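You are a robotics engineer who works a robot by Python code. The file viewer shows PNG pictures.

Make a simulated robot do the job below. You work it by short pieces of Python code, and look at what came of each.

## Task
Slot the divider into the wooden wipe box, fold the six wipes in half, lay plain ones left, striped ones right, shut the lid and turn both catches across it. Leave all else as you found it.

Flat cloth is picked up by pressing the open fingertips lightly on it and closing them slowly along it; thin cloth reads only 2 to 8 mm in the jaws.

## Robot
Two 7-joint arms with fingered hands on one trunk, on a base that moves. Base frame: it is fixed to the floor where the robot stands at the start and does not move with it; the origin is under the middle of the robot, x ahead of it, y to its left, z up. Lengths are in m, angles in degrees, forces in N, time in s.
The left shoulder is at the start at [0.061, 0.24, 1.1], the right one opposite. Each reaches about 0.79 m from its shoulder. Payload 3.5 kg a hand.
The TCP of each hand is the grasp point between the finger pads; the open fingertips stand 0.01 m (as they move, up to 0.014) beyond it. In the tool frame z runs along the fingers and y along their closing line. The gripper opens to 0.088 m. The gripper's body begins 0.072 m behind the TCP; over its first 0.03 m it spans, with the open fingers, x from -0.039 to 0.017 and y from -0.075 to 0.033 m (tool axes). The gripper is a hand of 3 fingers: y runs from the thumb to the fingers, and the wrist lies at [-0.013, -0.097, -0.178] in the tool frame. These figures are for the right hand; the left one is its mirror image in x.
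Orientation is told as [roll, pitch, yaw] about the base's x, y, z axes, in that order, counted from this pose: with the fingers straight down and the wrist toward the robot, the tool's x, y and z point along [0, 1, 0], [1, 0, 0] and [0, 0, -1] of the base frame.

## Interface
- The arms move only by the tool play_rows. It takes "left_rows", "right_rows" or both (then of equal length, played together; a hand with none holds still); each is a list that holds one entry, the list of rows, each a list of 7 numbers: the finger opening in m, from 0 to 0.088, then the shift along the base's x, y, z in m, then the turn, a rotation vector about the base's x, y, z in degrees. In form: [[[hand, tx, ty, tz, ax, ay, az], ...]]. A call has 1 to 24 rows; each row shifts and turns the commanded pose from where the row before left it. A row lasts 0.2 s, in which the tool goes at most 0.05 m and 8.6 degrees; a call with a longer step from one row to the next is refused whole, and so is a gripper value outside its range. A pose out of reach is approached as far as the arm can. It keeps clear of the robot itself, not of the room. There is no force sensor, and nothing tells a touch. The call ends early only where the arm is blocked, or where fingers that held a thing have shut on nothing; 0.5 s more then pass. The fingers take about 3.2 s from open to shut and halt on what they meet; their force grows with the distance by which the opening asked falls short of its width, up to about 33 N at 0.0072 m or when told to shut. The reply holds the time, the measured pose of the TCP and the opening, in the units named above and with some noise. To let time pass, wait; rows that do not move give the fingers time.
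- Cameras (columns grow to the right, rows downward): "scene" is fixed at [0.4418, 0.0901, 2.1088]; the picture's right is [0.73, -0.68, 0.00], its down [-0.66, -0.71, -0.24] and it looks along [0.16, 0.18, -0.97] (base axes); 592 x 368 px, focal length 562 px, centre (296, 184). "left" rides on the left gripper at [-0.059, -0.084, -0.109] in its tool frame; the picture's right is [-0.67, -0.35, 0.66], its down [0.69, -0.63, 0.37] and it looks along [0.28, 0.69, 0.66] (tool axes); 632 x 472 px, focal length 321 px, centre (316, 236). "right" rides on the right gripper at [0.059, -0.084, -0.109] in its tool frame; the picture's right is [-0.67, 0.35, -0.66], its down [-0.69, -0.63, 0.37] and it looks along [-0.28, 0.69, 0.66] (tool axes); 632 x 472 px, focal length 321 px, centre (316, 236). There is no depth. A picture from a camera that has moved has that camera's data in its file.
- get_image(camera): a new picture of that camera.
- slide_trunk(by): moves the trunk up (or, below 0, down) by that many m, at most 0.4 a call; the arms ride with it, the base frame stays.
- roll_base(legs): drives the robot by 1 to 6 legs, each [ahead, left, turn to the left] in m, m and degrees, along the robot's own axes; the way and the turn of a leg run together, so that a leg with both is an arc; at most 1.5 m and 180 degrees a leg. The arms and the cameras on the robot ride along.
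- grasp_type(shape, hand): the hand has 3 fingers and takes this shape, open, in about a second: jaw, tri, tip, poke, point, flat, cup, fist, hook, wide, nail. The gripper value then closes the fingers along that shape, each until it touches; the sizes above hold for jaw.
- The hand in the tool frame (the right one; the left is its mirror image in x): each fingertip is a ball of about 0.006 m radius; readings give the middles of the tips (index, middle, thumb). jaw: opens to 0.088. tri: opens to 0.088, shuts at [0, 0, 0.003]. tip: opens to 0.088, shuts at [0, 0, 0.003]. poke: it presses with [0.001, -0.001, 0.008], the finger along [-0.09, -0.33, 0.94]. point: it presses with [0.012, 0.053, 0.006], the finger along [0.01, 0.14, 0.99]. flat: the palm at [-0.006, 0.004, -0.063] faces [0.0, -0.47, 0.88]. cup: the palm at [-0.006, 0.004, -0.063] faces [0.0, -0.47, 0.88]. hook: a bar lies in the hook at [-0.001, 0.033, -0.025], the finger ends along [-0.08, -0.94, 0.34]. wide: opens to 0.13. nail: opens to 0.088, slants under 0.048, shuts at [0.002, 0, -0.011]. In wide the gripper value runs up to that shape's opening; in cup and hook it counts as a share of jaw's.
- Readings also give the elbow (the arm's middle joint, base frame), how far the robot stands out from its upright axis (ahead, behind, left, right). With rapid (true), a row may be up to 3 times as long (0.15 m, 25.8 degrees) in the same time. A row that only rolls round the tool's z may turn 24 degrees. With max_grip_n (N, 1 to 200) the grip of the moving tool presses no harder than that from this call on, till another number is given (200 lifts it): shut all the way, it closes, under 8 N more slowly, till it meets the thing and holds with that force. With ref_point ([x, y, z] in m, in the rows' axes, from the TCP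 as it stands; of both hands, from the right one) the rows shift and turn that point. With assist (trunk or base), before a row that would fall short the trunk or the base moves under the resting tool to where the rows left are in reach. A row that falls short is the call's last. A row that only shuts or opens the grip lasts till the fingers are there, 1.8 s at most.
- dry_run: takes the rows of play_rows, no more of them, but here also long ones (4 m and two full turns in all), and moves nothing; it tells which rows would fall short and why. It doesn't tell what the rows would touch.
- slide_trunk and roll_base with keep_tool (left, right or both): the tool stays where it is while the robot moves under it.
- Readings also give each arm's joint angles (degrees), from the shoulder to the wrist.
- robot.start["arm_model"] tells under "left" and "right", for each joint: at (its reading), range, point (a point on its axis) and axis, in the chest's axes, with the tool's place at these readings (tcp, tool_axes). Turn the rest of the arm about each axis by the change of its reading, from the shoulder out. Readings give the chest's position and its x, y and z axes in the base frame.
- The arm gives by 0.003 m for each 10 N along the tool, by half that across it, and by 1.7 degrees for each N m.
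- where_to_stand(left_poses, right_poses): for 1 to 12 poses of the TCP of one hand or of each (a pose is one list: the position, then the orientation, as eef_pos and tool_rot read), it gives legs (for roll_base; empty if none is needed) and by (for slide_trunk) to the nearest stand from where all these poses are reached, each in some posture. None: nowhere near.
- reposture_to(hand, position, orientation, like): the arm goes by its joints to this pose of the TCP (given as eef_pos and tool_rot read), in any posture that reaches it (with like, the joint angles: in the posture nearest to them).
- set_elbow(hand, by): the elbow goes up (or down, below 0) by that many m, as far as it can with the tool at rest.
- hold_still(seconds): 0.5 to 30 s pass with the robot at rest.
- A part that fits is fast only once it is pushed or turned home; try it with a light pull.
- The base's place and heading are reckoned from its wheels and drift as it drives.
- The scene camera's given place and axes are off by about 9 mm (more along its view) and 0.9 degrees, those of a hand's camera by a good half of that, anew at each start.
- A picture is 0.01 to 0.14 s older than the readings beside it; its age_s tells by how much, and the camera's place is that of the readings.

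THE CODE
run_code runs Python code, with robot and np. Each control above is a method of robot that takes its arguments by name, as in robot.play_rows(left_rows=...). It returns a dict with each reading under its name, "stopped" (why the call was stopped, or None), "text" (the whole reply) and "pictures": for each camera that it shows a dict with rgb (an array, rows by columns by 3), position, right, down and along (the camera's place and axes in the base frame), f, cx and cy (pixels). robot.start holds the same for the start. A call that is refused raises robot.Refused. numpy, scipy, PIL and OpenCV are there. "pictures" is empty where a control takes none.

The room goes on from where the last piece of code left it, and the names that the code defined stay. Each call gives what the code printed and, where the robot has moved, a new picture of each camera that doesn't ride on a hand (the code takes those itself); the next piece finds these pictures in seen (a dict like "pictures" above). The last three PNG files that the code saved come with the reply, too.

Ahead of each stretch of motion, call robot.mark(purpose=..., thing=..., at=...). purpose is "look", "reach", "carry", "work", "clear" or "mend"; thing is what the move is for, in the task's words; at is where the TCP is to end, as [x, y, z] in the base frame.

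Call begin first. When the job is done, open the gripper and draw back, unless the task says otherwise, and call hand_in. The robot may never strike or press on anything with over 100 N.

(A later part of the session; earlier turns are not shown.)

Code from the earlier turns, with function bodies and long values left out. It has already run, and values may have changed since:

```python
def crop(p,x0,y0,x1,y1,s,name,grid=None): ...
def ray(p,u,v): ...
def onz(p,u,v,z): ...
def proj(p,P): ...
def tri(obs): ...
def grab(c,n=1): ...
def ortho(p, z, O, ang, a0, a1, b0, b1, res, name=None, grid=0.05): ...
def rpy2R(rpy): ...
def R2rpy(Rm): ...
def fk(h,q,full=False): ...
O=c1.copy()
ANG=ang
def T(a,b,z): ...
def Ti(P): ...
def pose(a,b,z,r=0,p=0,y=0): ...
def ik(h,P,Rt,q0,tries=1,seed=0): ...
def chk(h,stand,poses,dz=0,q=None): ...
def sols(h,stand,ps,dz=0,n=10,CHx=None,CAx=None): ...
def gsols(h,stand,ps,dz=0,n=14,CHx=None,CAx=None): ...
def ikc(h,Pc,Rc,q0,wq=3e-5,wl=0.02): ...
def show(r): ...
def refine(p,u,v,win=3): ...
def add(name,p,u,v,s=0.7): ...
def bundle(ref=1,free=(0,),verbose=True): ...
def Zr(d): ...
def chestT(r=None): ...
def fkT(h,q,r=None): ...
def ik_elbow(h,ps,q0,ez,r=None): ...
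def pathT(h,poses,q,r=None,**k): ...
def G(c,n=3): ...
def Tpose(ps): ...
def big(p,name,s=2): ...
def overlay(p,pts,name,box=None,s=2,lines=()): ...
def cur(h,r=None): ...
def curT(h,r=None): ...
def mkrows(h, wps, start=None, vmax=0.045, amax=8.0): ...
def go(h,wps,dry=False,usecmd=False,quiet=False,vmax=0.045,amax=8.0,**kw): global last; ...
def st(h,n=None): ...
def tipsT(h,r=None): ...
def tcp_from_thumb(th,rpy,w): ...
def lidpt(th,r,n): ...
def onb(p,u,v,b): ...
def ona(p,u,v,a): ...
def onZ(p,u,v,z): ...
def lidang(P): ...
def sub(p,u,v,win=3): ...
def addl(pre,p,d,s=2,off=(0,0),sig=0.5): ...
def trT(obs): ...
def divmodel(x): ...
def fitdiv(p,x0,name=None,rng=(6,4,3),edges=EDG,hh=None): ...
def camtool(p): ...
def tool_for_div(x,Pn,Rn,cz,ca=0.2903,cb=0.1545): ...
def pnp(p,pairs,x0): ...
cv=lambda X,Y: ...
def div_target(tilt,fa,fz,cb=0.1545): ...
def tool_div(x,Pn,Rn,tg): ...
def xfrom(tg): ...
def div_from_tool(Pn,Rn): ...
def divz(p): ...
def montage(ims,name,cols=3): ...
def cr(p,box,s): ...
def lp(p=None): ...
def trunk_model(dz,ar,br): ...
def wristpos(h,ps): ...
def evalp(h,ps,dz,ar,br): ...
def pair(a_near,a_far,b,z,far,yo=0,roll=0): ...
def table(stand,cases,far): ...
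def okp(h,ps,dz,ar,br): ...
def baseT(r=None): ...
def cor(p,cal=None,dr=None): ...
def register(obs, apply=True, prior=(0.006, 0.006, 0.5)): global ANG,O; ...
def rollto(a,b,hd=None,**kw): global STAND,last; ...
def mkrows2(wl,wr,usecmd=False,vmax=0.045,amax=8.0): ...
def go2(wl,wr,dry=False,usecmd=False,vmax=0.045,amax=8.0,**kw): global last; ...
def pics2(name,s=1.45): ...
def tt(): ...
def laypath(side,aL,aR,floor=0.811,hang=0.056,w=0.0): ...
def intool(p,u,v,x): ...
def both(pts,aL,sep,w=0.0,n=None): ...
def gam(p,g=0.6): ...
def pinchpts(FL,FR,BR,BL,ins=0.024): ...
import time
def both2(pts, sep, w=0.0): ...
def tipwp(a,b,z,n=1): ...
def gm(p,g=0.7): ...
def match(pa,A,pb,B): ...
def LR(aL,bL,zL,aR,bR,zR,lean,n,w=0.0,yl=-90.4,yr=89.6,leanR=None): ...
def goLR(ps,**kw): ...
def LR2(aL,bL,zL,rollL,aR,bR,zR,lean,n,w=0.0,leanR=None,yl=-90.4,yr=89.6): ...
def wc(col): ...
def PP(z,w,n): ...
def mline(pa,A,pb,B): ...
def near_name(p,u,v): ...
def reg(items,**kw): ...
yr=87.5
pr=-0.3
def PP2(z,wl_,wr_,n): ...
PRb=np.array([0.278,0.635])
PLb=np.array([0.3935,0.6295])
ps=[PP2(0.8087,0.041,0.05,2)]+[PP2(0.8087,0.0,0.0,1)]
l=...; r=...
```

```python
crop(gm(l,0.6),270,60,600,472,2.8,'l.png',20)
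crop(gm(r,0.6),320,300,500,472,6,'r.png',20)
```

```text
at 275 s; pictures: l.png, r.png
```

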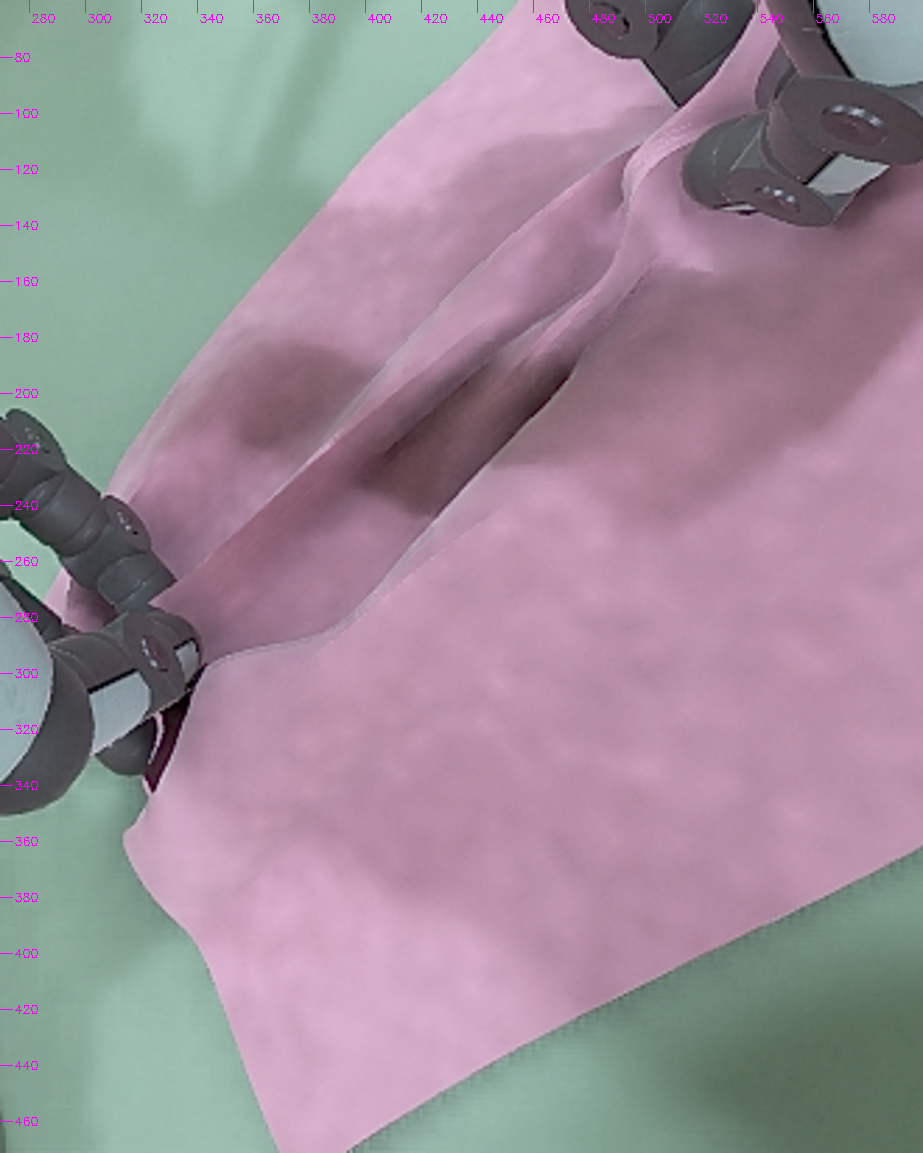

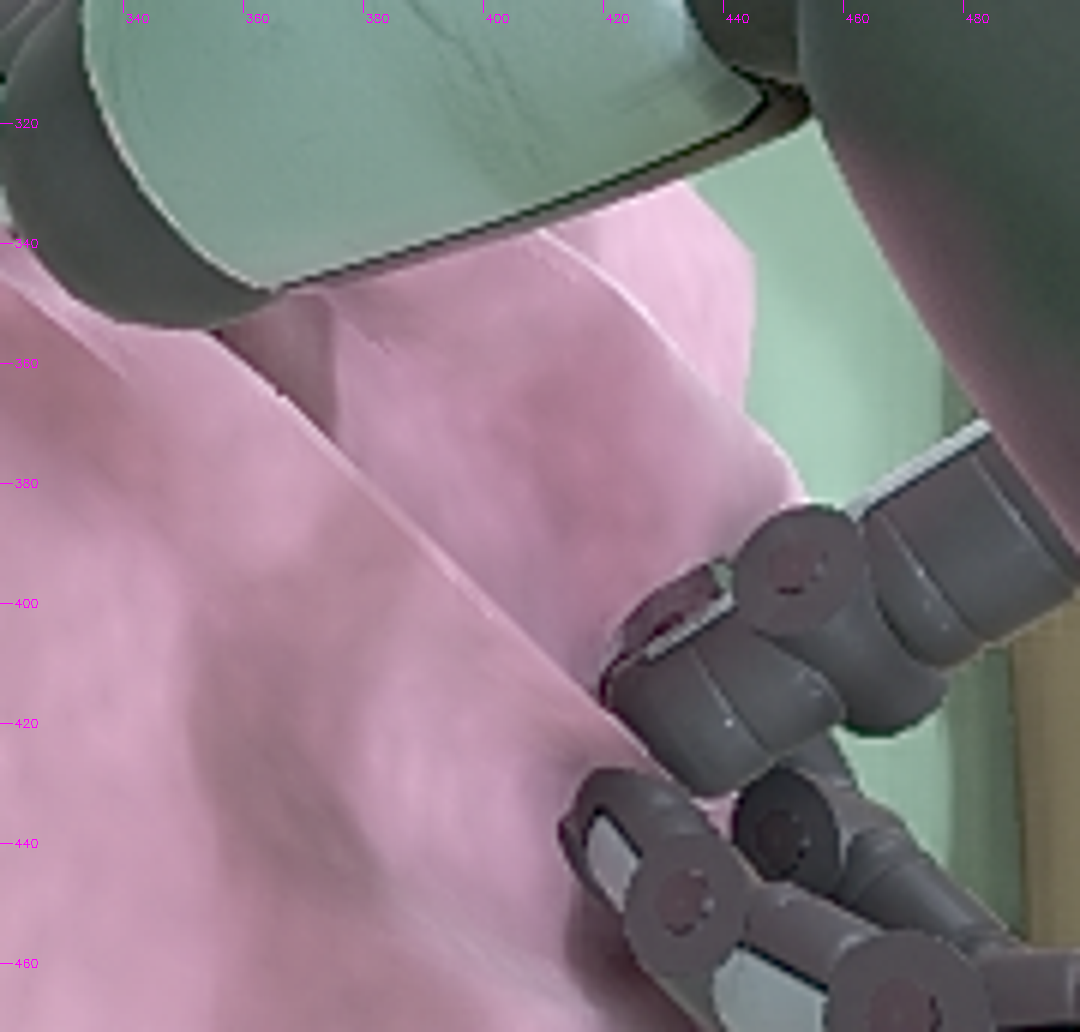

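```python
robot.mark(purpose='mend',thing='pink plain wipe',at=list(T(0.385,0.637,0.81)))
go('left',[(0.393,0.629,0.812,0,-0.2,-92.5,0.02,2),(0.390,0.632,0.835,0,-0.2,-92.5,0.035,2),(0.386,0.636,0.835,0,-0.2,-92.5,0.052,2)]);tt()
time.sleep(0.5)
l=G('left',3);r=G('right',3)
montage([ortho(cor(gm(p)),0.8018,O,ANG,0.22,0.45,0.53,0.75,0.00036) for p in (l,r)],'s.png',2)
montage([cr(gm(l),(200,0,632,472),1.8),cr(gm(r),(100,0,532,472),1.8)],'now.png',2)
```

```text
left rows 6 t 276.4 stop None pose [  0.3845   0.6368   0.8345   0.3      0.     -92.1857] w 0.0513 q [73.6, 31.8, -33.3, 39.7, 121.1, -102.9, -48.3] elbow [0.111 0.773 1.022] chest z 1.1106
  tips left [[0.3782, 0.6046, 0.832], [0.3916, 0.605, 0.8307], [0.3863, 0.6681, 0.8321]]
  tips right [[0.2754, 0.6407, 0.8097], [0.2852, 0.6377, 0.8081], [0.2769, 0.6292, 0.8097]]
at 276 s; pictures: scene, s.png, now.png
```

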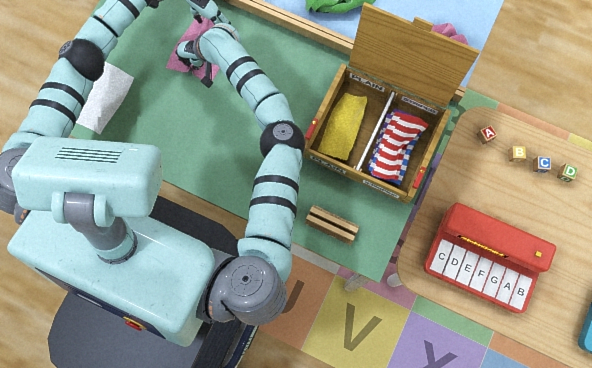

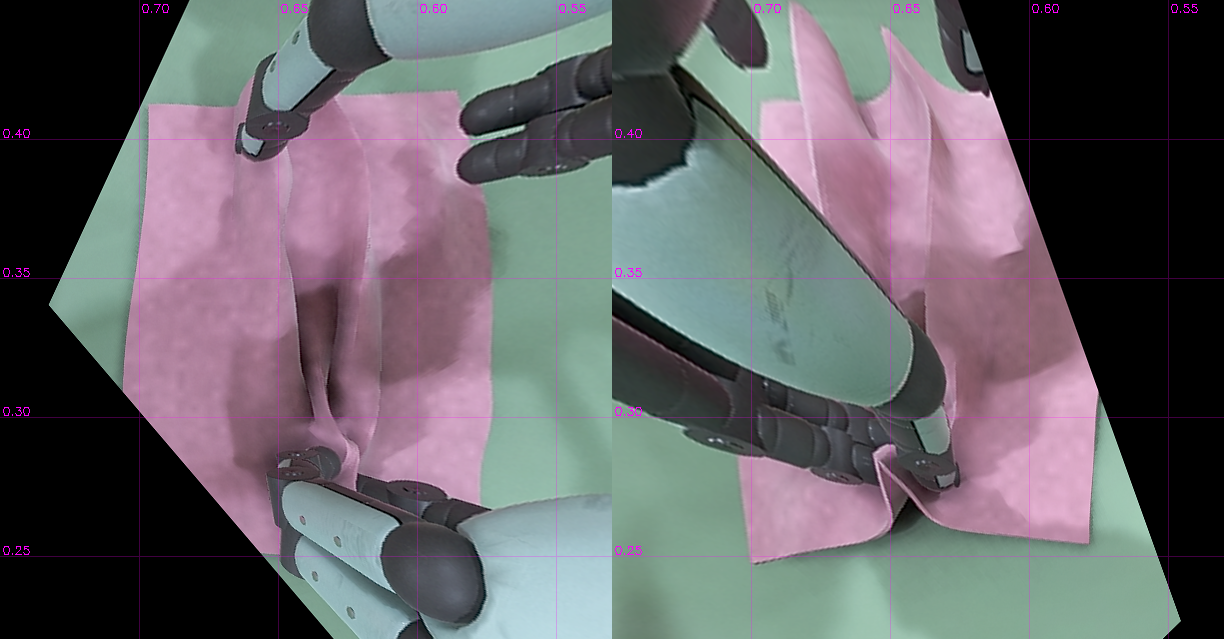

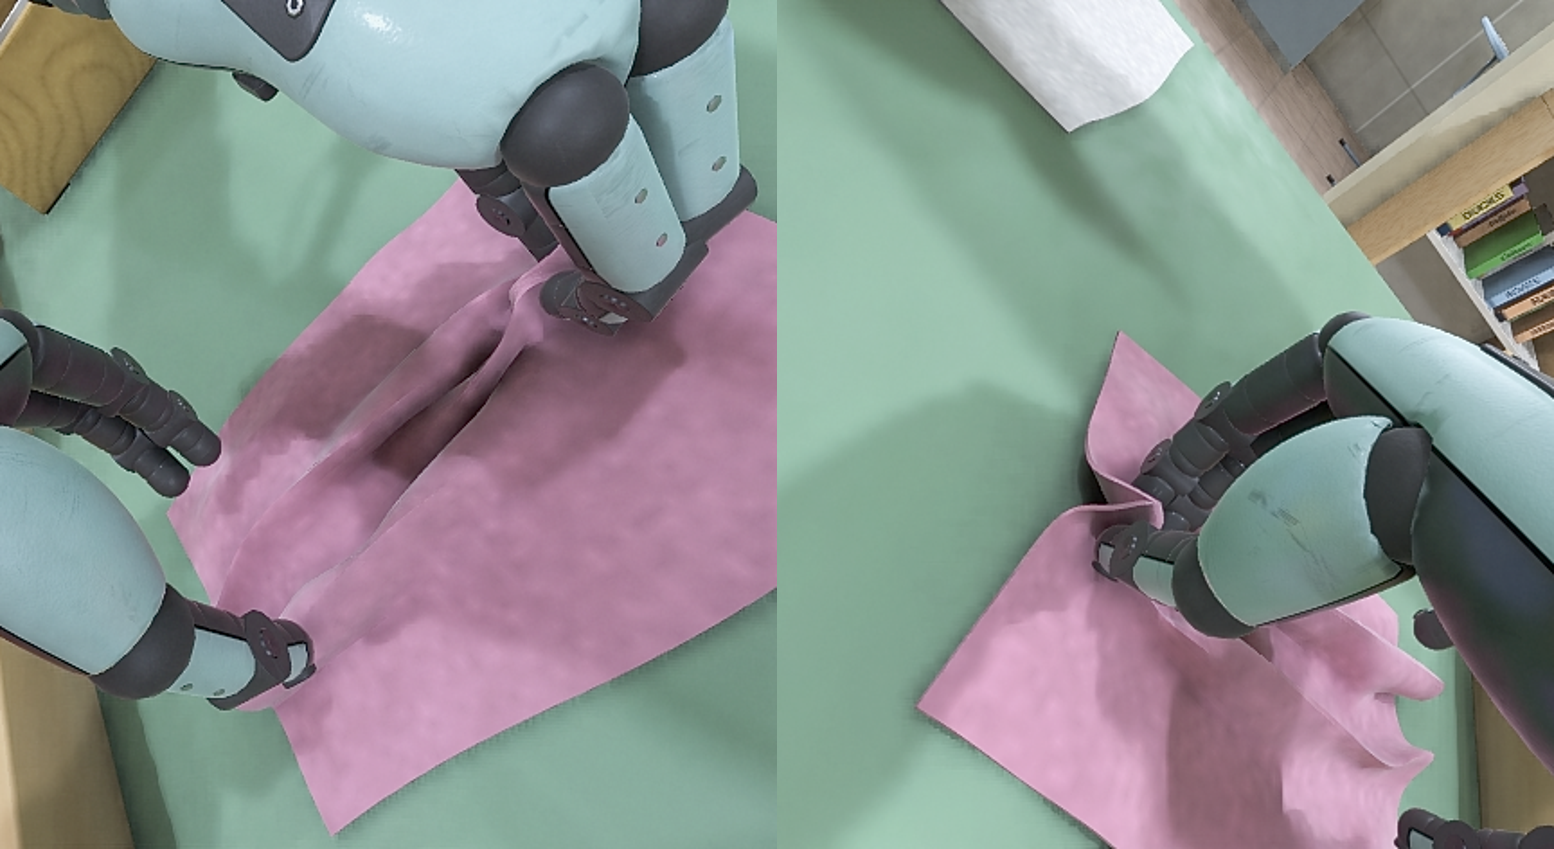

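```python
P_=(0.391,0.6415)
go('left',[(*P_,0.818,0,-0.2,-92.5,0.055,2),(*P_,0.8088,0,-0.2,-92.5,0.055,2),(*P_,0.8085,0,-0.2,-92.5,0.088,1)],max_grip_n=200);tt()
time.sleep(0.5)
l=G('left',3);r=G('right',3)
montage([ortho(cor(gm(p)),0.8018,O,ANG,0.22,0.45,0.53,0.75,0.00036) for p in (l,r)],'s.png',2)
montage([cr(gm(l),(200,0,632,472),1.8),cr(gm(r),(100,0,532,472),1.8)],'now.png',2)
```

```text
left rows 5 t 278.7 stop None pose [  0.3926   0.6412   0.8089  -0.2     -0.5    -92.7857] w 0.0864 q [78.5, 26.0, -32.5, 21.0, 119.5, -102.1, -60.4] elbow [0.123 0.737 1.036] chest z 1.1106
  tips left [[0.3854, 0.5929, 0.8072], [0.3988, 0.5874, 0.8063], [0.3949, 0.6915, 0.8084]]
  tips right [[0.2742, 0.6411, 0.8099], [0.2857, 0.6376, 0.8069], [0.2761, 0.6281, 0.8091]]
at 279 s; pictures: scene, s.png, now.png
```

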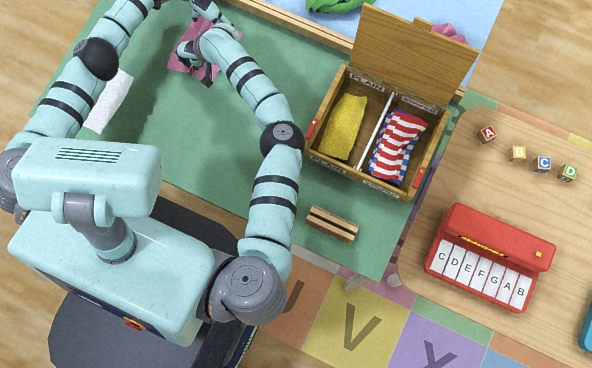

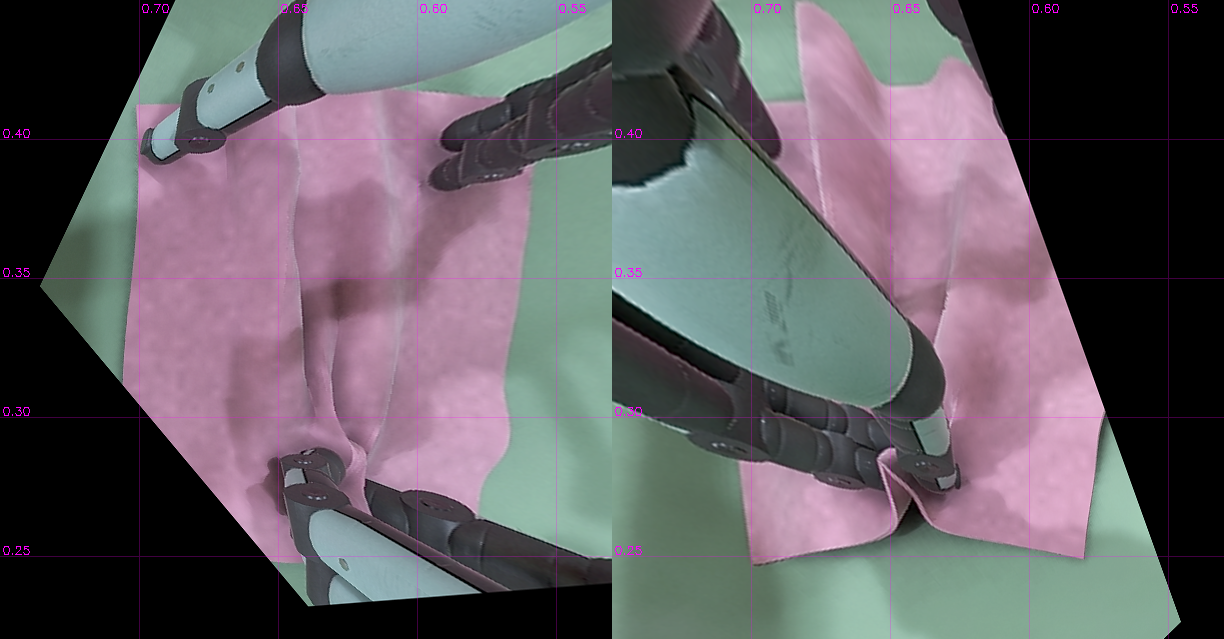

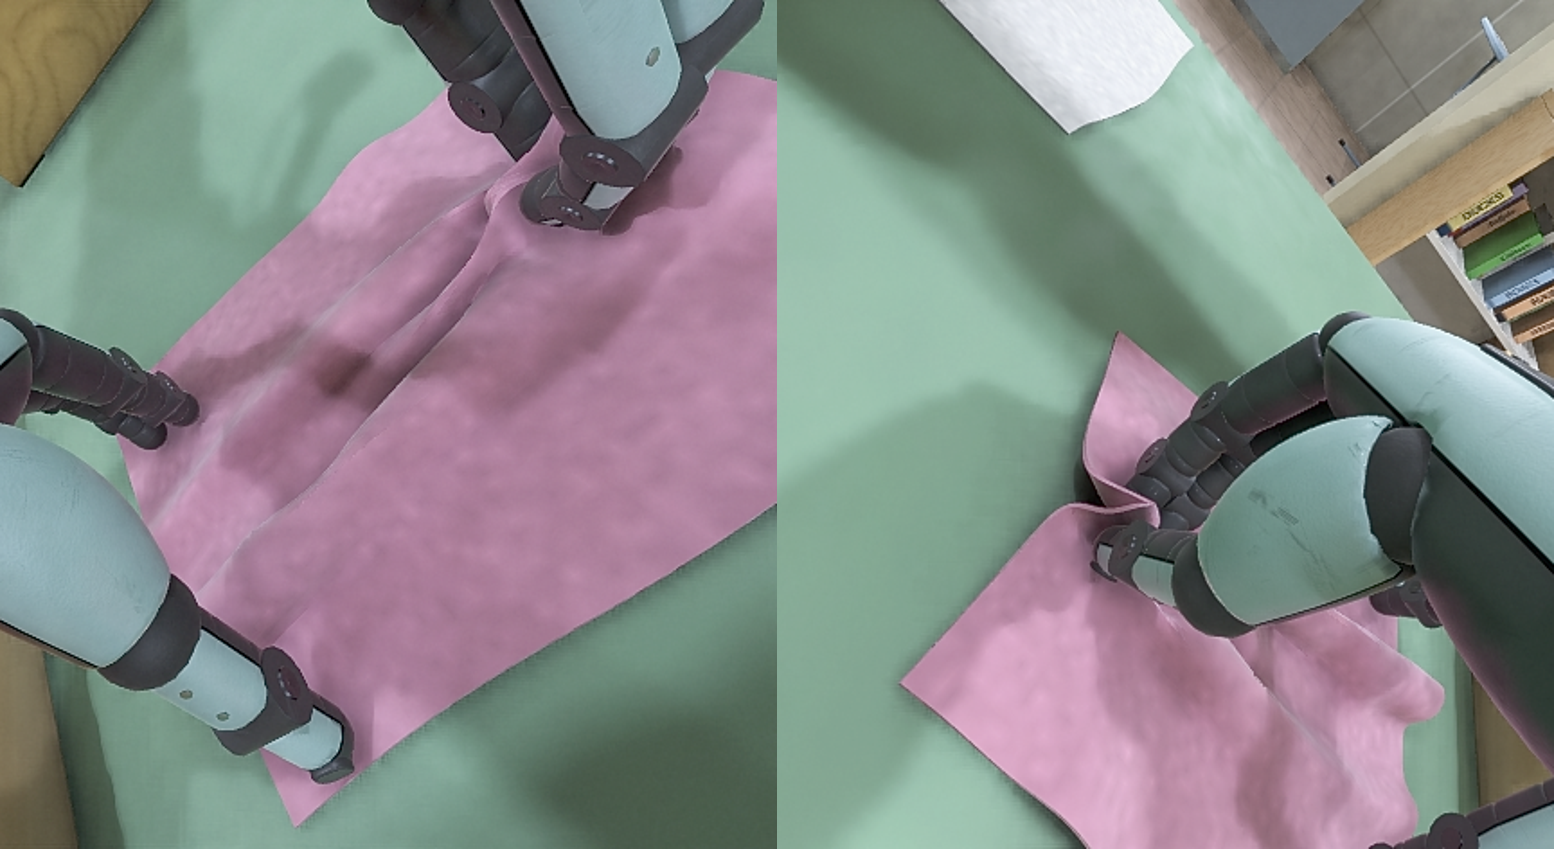

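```python
P_=(0.391,0.652)
go('left',[(0.392,0.642,0.822,0,-0.4,-92.5,0.088,1),(*P_,0.822,0,-1.0,-92.5,0.036,8),(*P_,0.8085,0,-1.0,-92.5,0.036,2),(0.391,0.657,0.8082,0,-1.2,-92.5,0.052,2),(0.391,0.661,0.8082,0,-1.2,-92.5,0.066,3)]);tt()
time.sleep(0.5)
l=G('left',3);r=G('right',3)
montage([ortho(cor(gm(p)),0.8018,O,ANG,0.22,0.45,0.53,0.75,0.00036) for p in (l,r)],'s.png',2)
montage([cr(gm(l),(200,0,632,472),1.8),cr(gm(r),(100,0,532,472),1.8)],'now.png',2)
```

```text
left rows 16 t 282.4 stop None pose [  0.3908   0.6604   0.8096   0.3     -1.     -92.3857] w 0.0697 q [76.3, 28.6, -30.9, 24.3, 119.9, -103.1, -59.9] elbow [0.118 0.755 1.03 ] chest z 1.1106
  tips left [[0.3843, 0.6244, 0.8059], [0.3975, 0.6233, 0.8071], [0.3925, 0.7055, 0.8062]]
  tips right [[0.2738, 0.6413, 0.81], [0.2854, 0.6378, 0.807], [0.2758, 0.6283, 0.8092]]
at 283 s; pictures: scene, s.png, now.png
```

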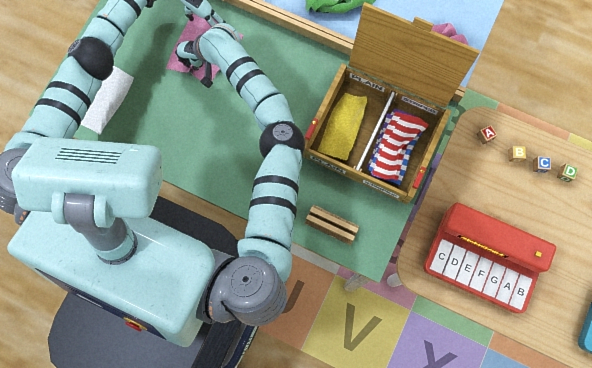

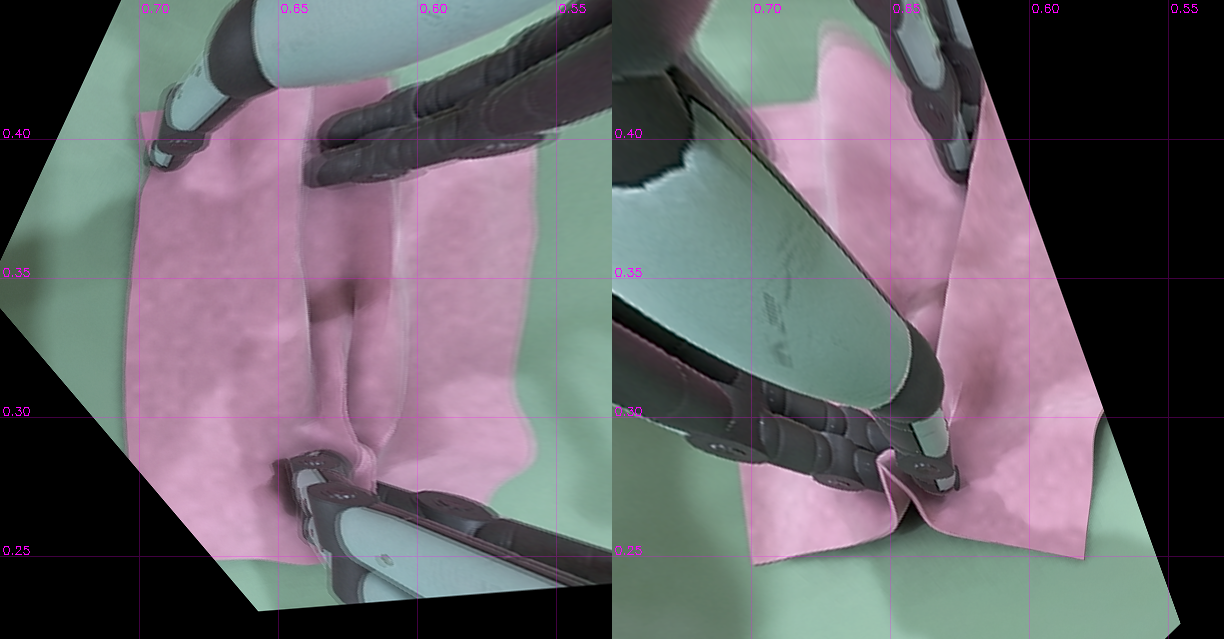

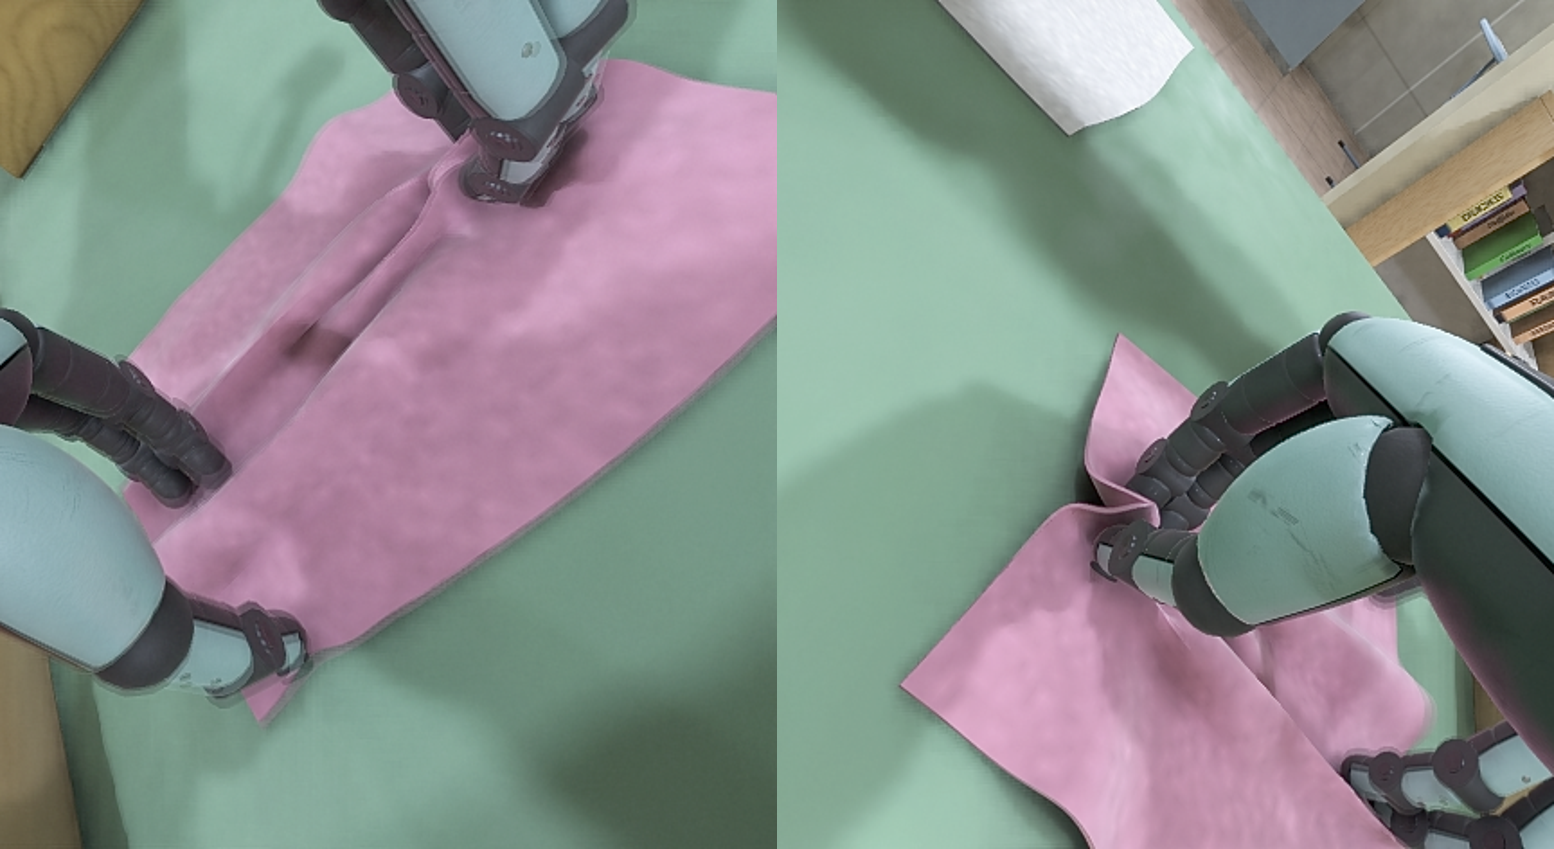

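```python
time.sleep(1.5)
l=G('left',3);r=G('right',3)
montage([ortho(cor(gm(p)),0.8018,O,ANG,0.22,0.45,0.53,0.75,0.00036) for p in (l,r)],'s.png',2)
montage([cr(gm(l),(200,0,632,472),1.8),cr(gm(r),(100,0,532,472),1.8)],'now.png',2)
```

```text
at 283 s; pictures: s.png, now.png
```

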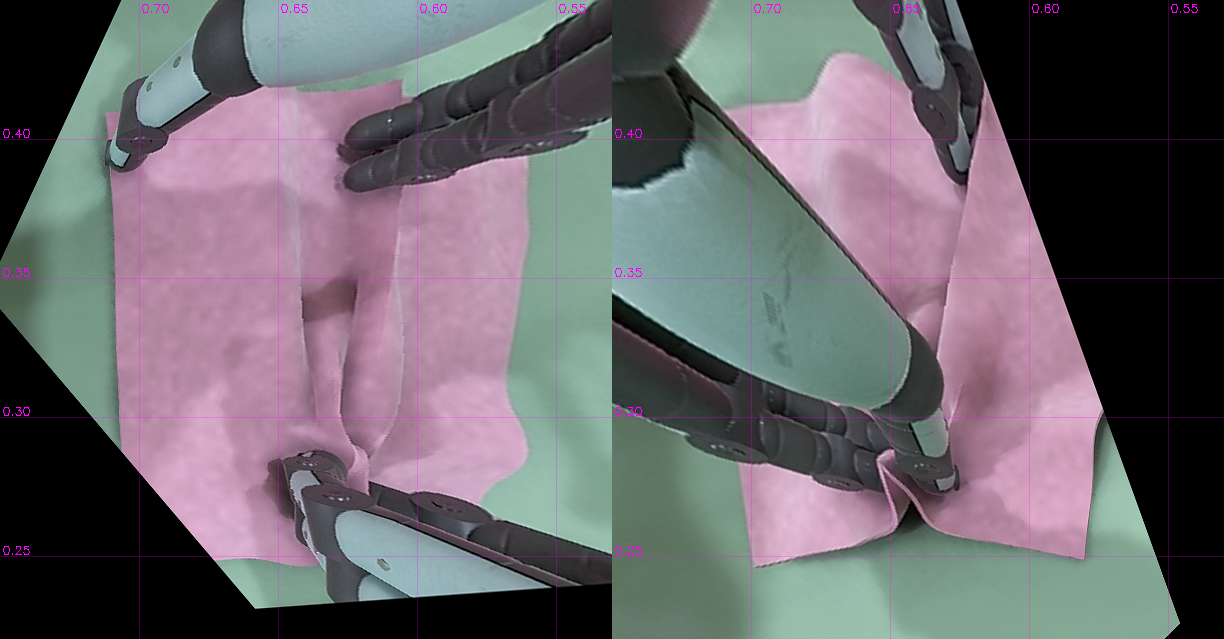

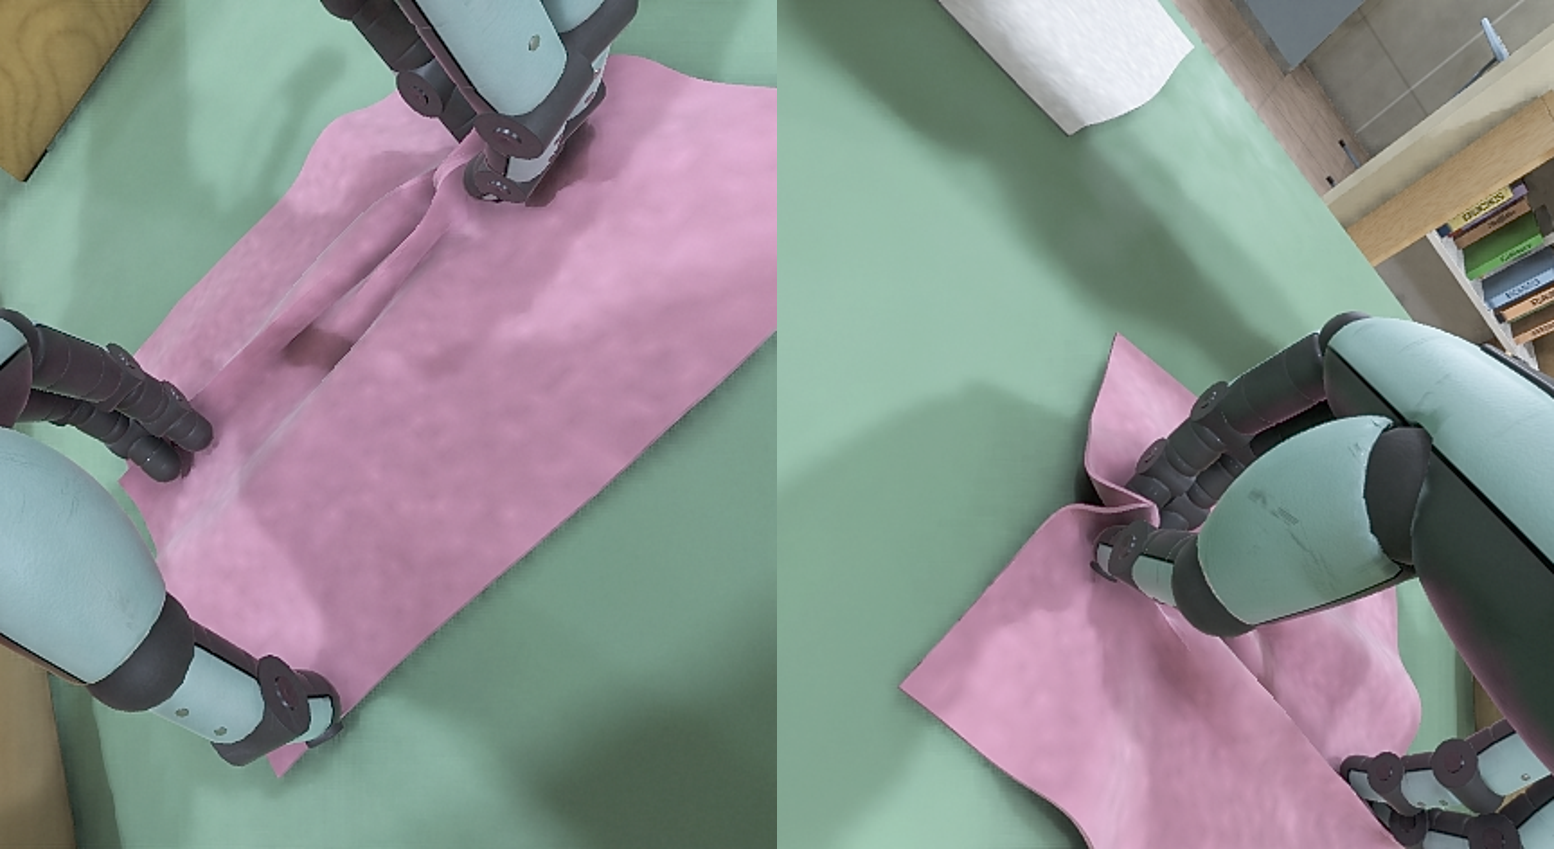

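```python
P_=(0.391,0.6325)
go('left',[(0.391,0.660,0.822,0,-0.8,-92.5,0.066,1),(*P_,0.822,0,-0.4,-92.5,0.035,6),(*P_,0.8087,0,-0.4,-92.5,0.035,2),(*P_,0.8087,0,-0.4,-92.5,0.0,1)],max_grip_n=13);tt()
time.sleep(1.0)
l=G('left',3);r=G('right',3)
montage([ortho(cor(gm(p)),0.8018,O,ANG,0.22,0.45,0.53,0.75,0.00036) for p in (l,r)],'s.png',2)
montage([cr(gm(l),(200,0,632,472),1.8),cr(gm(r),(100,0,532,472),1.8)],'now.png',2)
```

```text
left rows 10 t 287.9 stop None pose [  0.3899   0.6308   0.8104  -0.3     -0.6    -92.3857] w 0.0081 q [76.8, 26.2, -31.3, 25.7, 118.0, -101.7, -57.0] elbow [0.12  0.741 1.028] chest z 1.1106
  tips left [[0.3851, 0.6225, 0.8086], [0.3985, 0.6213, 0.8075], [0.3892, 0.632, 0.8103]]
  tips right [[0.2733, 0.6412, 0.81], [0.2849, 0.6377, 0.807], [0.2751, 0.6276, 0.8091]]
at 288 s; pictures: scene, s.png, now.png
```

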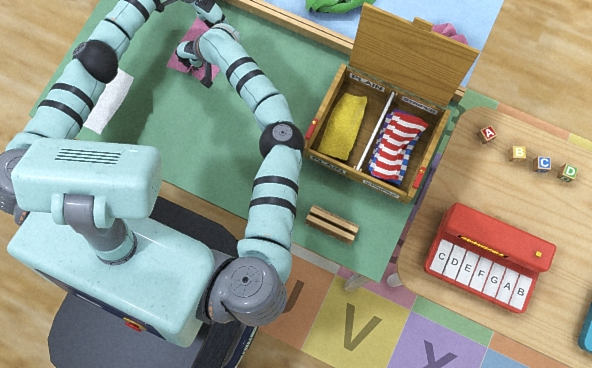

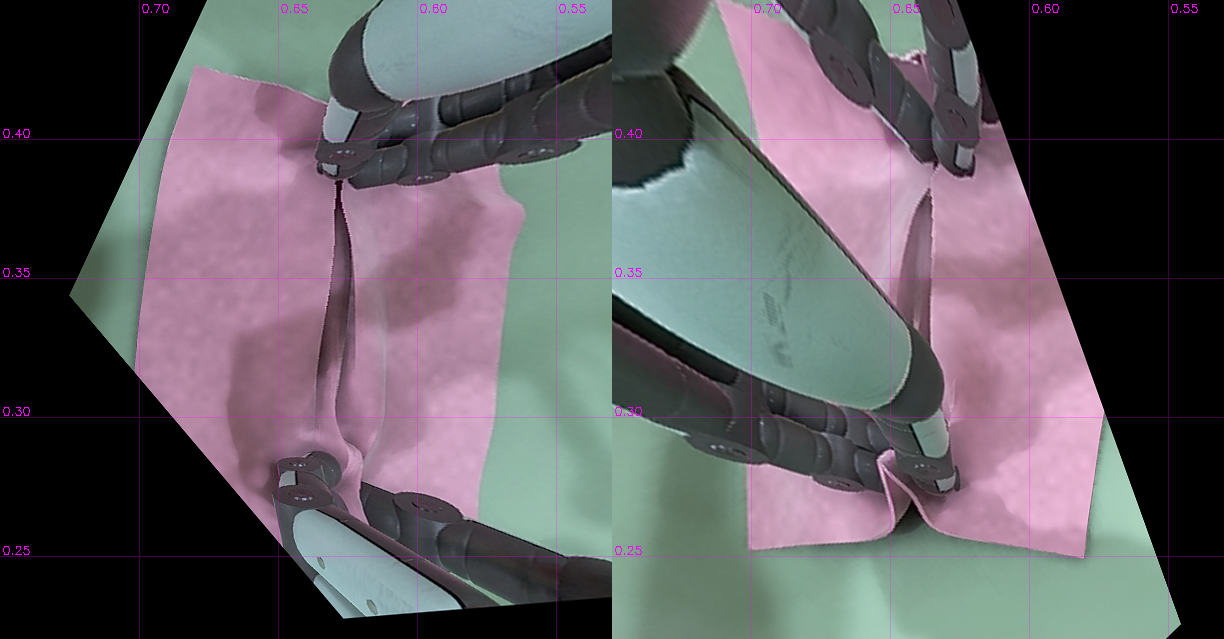

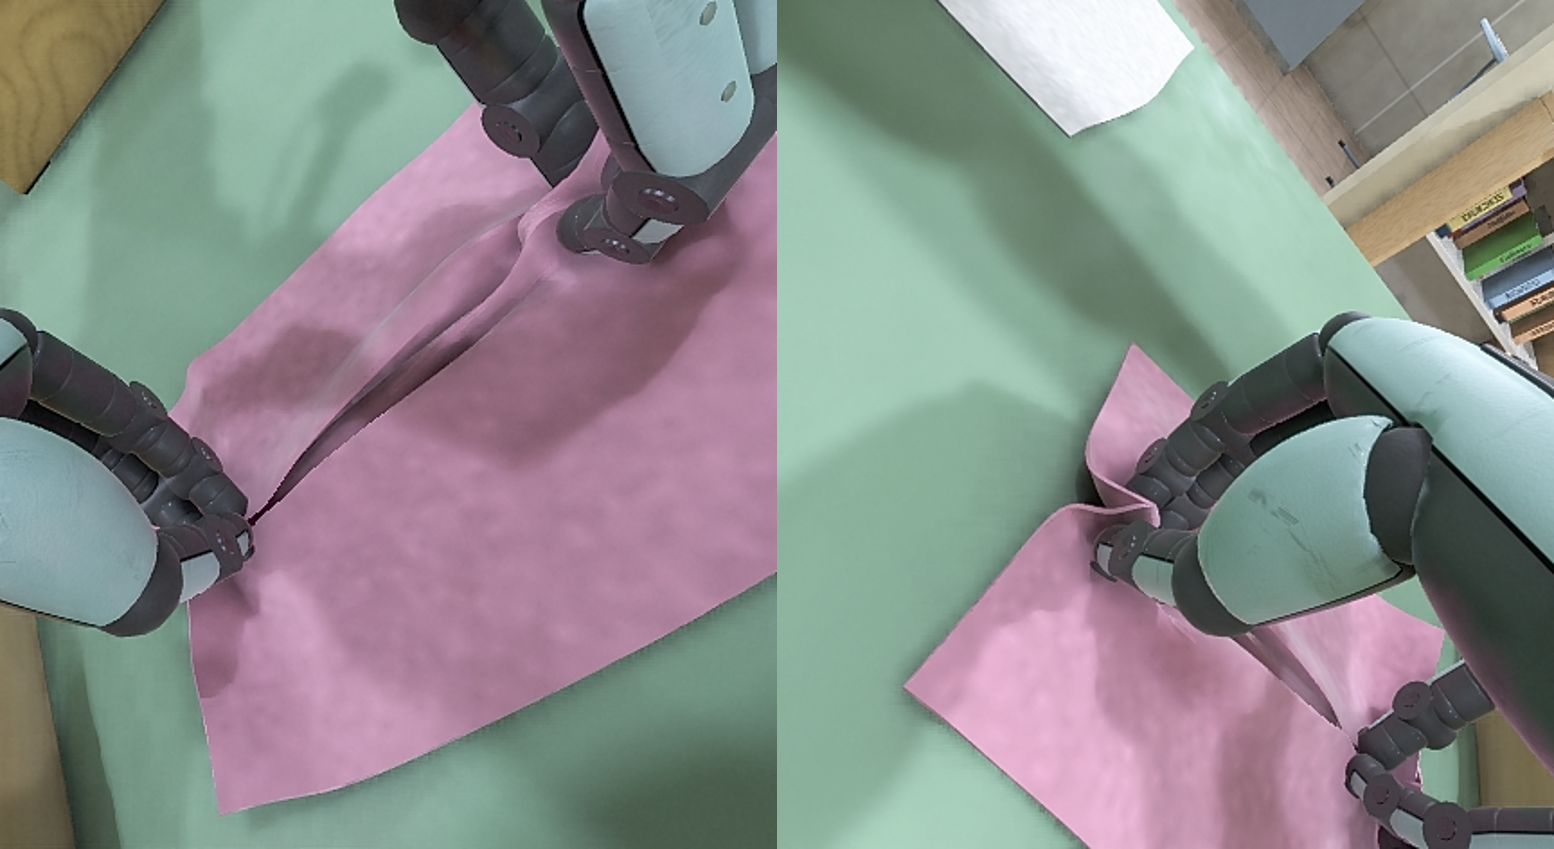

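```python
robot.mark(purpose='carry',thing='pink plain wipe',at=list(T(0.38,0.62,0.915)))
go2([(0.390,0.631,0.825,0,0,-92,0,2),(0.388,0.631,0.86,0,0,-90.4,0,2),(0.380,0.62,0.912,0,0,-90.4,0,2)],
    [(0.279,0.634,0.825,0,0,88,0,2),(0.276,0.632,0.86,0,0,89.6,0,2),(0.267,0.62,0.912,0,0,89.6,0,2)]);tt()
time.sleep(1.5)
l=G('left',2);r=G('right',2)
crop(gm(r),170,230,490,472,4.6,'r.png',20)
crop(gm(l),280,40,632,420,3,'l.png',20)
```

```text
left rows 6 t 289.4 stop stopped in row 6 (left hand): the held thing left the tool; the commanded pose is now the measured one pose [  0.3801   0.6248   0.8956   0.2      0.3    -90.4857] w 0.0 q [75.9, 35.7, -34.1, 49.7, 124.6, -106.0, -35.7] elbow [0.112 0.789 1.041] chest z 1.1111
right rows 6 t 289.4 stop stopped in row 6 (left hand): the held thing left the tool; the commanded pose is now the measured one pose [ 0.2695  0.6227  0.8961 -0.3     0.2    89.2143] w 0.0041 q [96.0, 14.9, -73.2, 61.6, 118.9, -63.3, -12.3] elbow [0.132 0.277 1.093] chest z 1.1111
  tips left [[0.3752, 0.62, 0.8912], [0.3887, 0.624, 0.8925], [0.3802, 0.6276, 0.8933]]
  tips right [[0.2648, 0.6288, 0.8952], [0.2752, 0.6258, 0.8911], [0.2669, 0.6153, 0.8944]]
at 290 s; pictures: scene, r.png, l.png
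```

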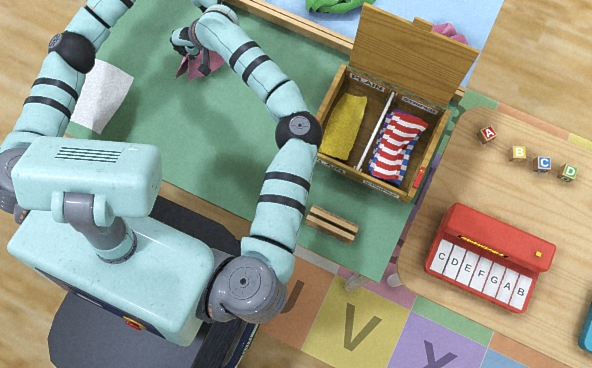

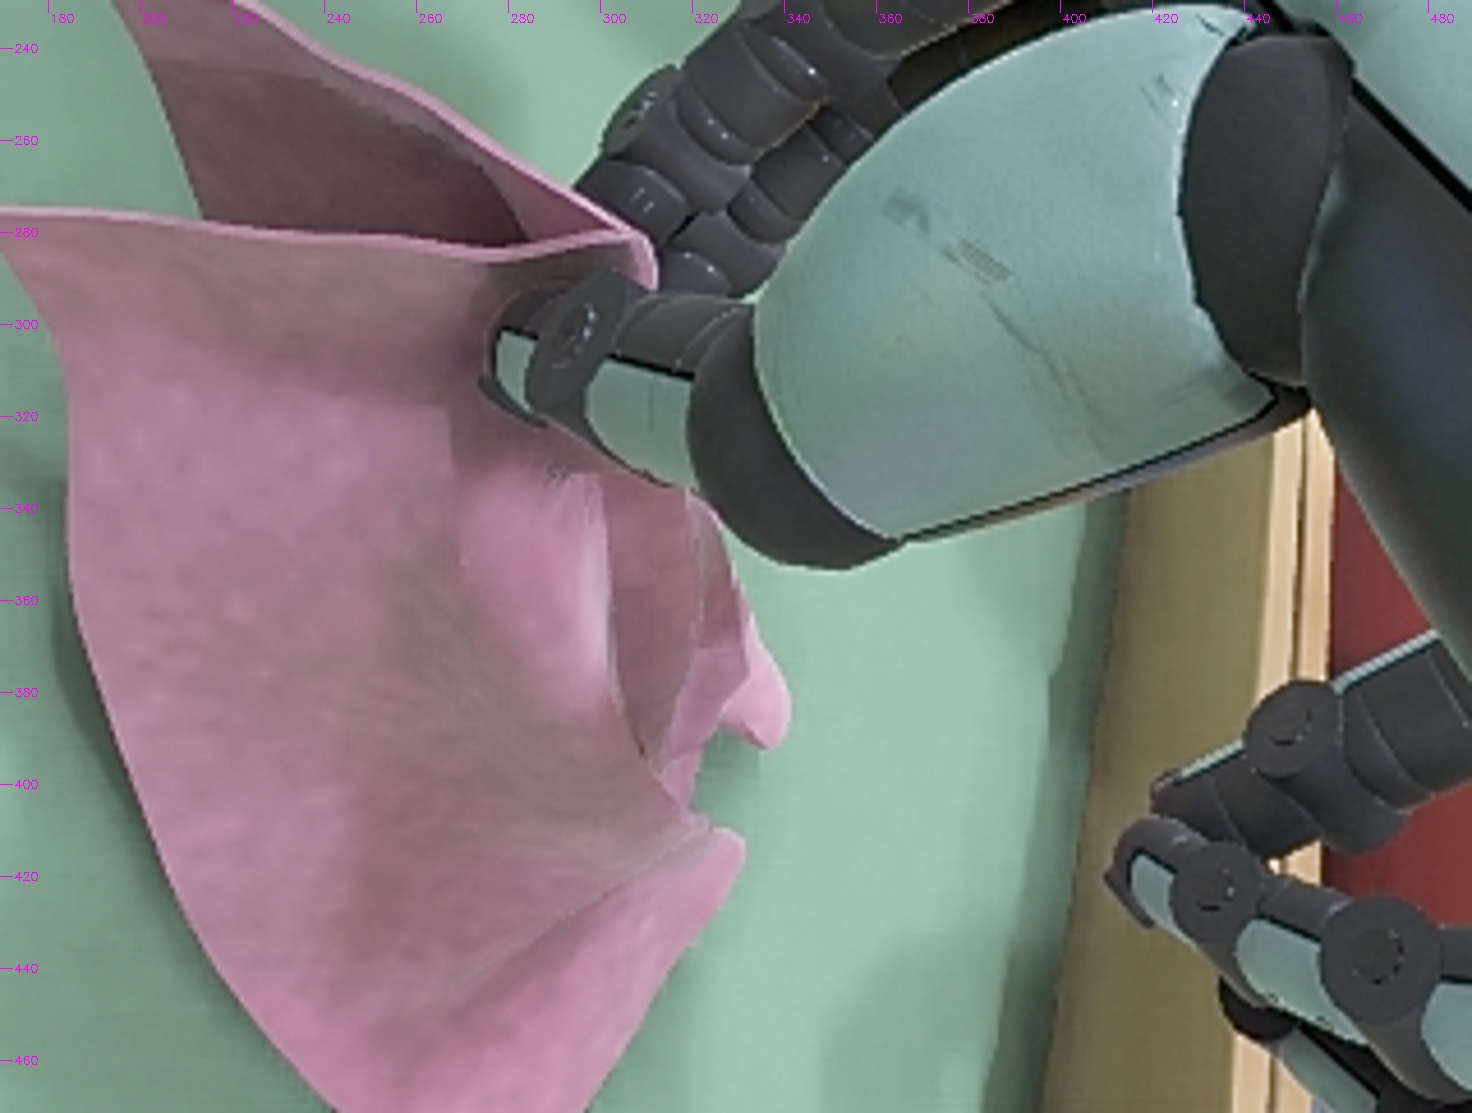

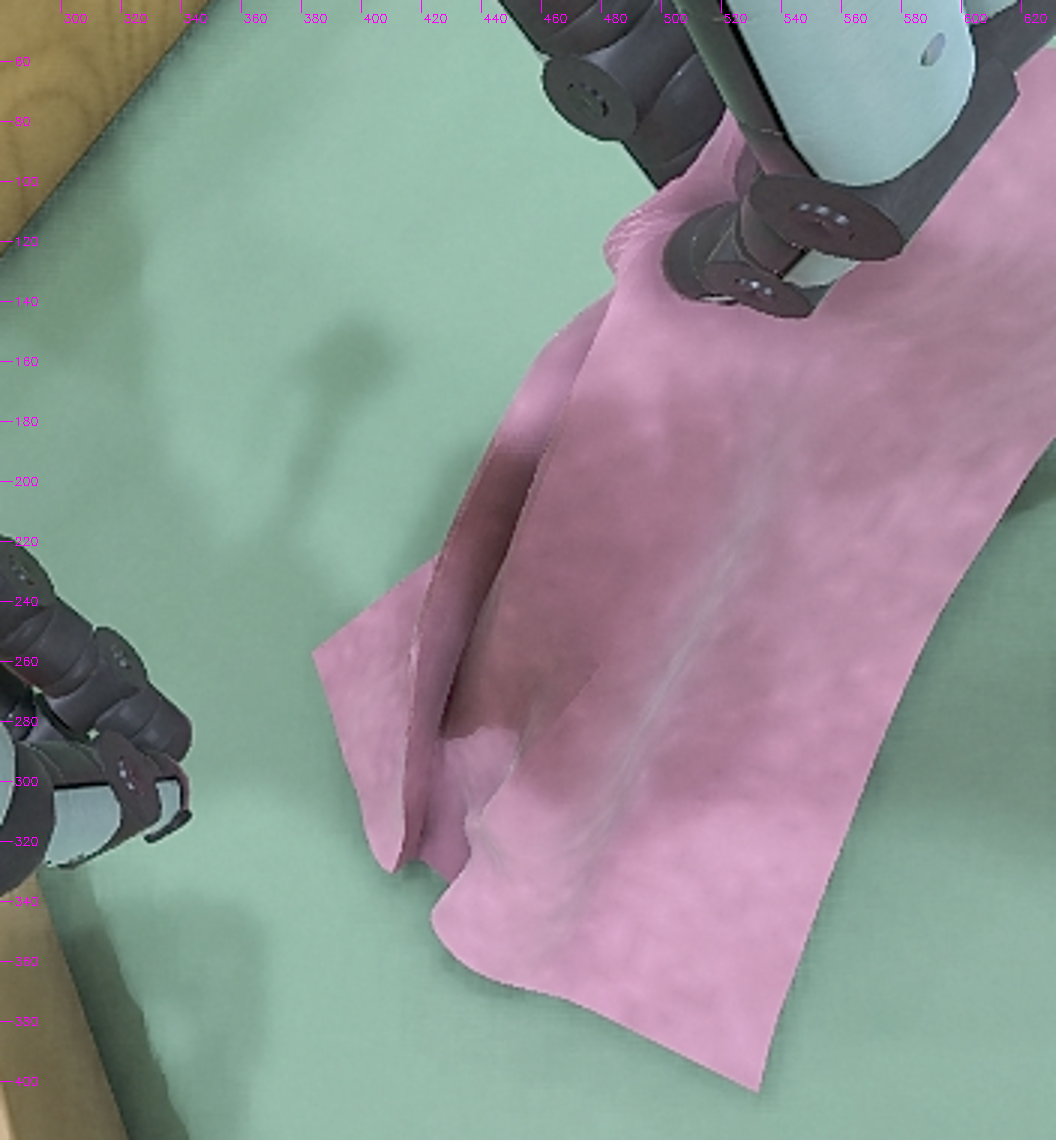

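```python
print('R crest',trT([(r,331.5,413),(l,409,330)]))
print('L crest',trT([(r,340,388),(l,423.5,346)]))
print('valley',trT([(r,321,399),(l,430,332)]))
print('Lcorner',onZ(l,533,403,.802),'Rcorner',onZ(l,384,257,.802))
print('right ridge');match(r,[(322,408),(310,395),(302,380),(301,355),(300,335)],l,[(409,330),(414,305),(416,270),(420,240),(432,208),(445,180),(460,155),(482,138)])
print('left ridge');match(r,[(338,378),(332,363),(327,347),(322,340)],l,[(423.5,346),(435,330),(436,313),(450,295),(455,283),(478,260)])
match(r,[(338,378),(332,363),(327,347),(322,340)],l,[(423.5,346),(450,345),(475,325),(490,290),(510,250),(530,200)])
montage([ortho(cor(gm(p)),0.8018,O,ANG,0.22,0.45,0.53,0.75,0.00036) for p in (l,r)],'s.png',2)
```

```text
R crest (array([0.3804, 0.6259, 0.8107]), array([0.1, 0.1]))
L crest (array([0.3759, 0.6419, 0.8179]), array([0.6, 0.8]))
valley (array([0.3719, 0.6323, 0.8043]), array([0.3, 0.4]))
Lcorner [0.3511 0.6888 0.802 ] Rcorner [0.3671 0.5659 0.802 ]
right ridge
(322, 408) [0.3481 0.6127 0.8384] [0. 0.]
(310, 395) [0.3203 0.6053 0.8595] [0.2 0.2]
(302, 380) [0.3055 0.6047 0.8692] [0.2 0.2]
(301, 355) [0.2916 0.6089 0.8809] [0.1 0.1]
(300, 335) [0.2843 0.614  0.8854] [0.8 1. ]
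left ridge
(338, 378) [0.3618 0.6415 0.8285] [0. 0.]
(332, 363) [0.3399 0.6383 0.8443] [0. 0.]
(327, 347) [0.325  0.6394 0.8534] [0.  0.1]
(322, 340) [0.3203 0.6401 0.8539] [2.  2.9]
(338, 378) [0.3693 0.6465 0.8197] [0. 0.]
(332, 363) [0.3571 0.6512 0.8226] [0.1 0.1]
(327, 347) [0.3396 0.6521 0.8334] [0.  0.1]
(322, 340) [0.3283 0.649  0.8407] [0. 0.]
at 290 s; pictures: s.png
```

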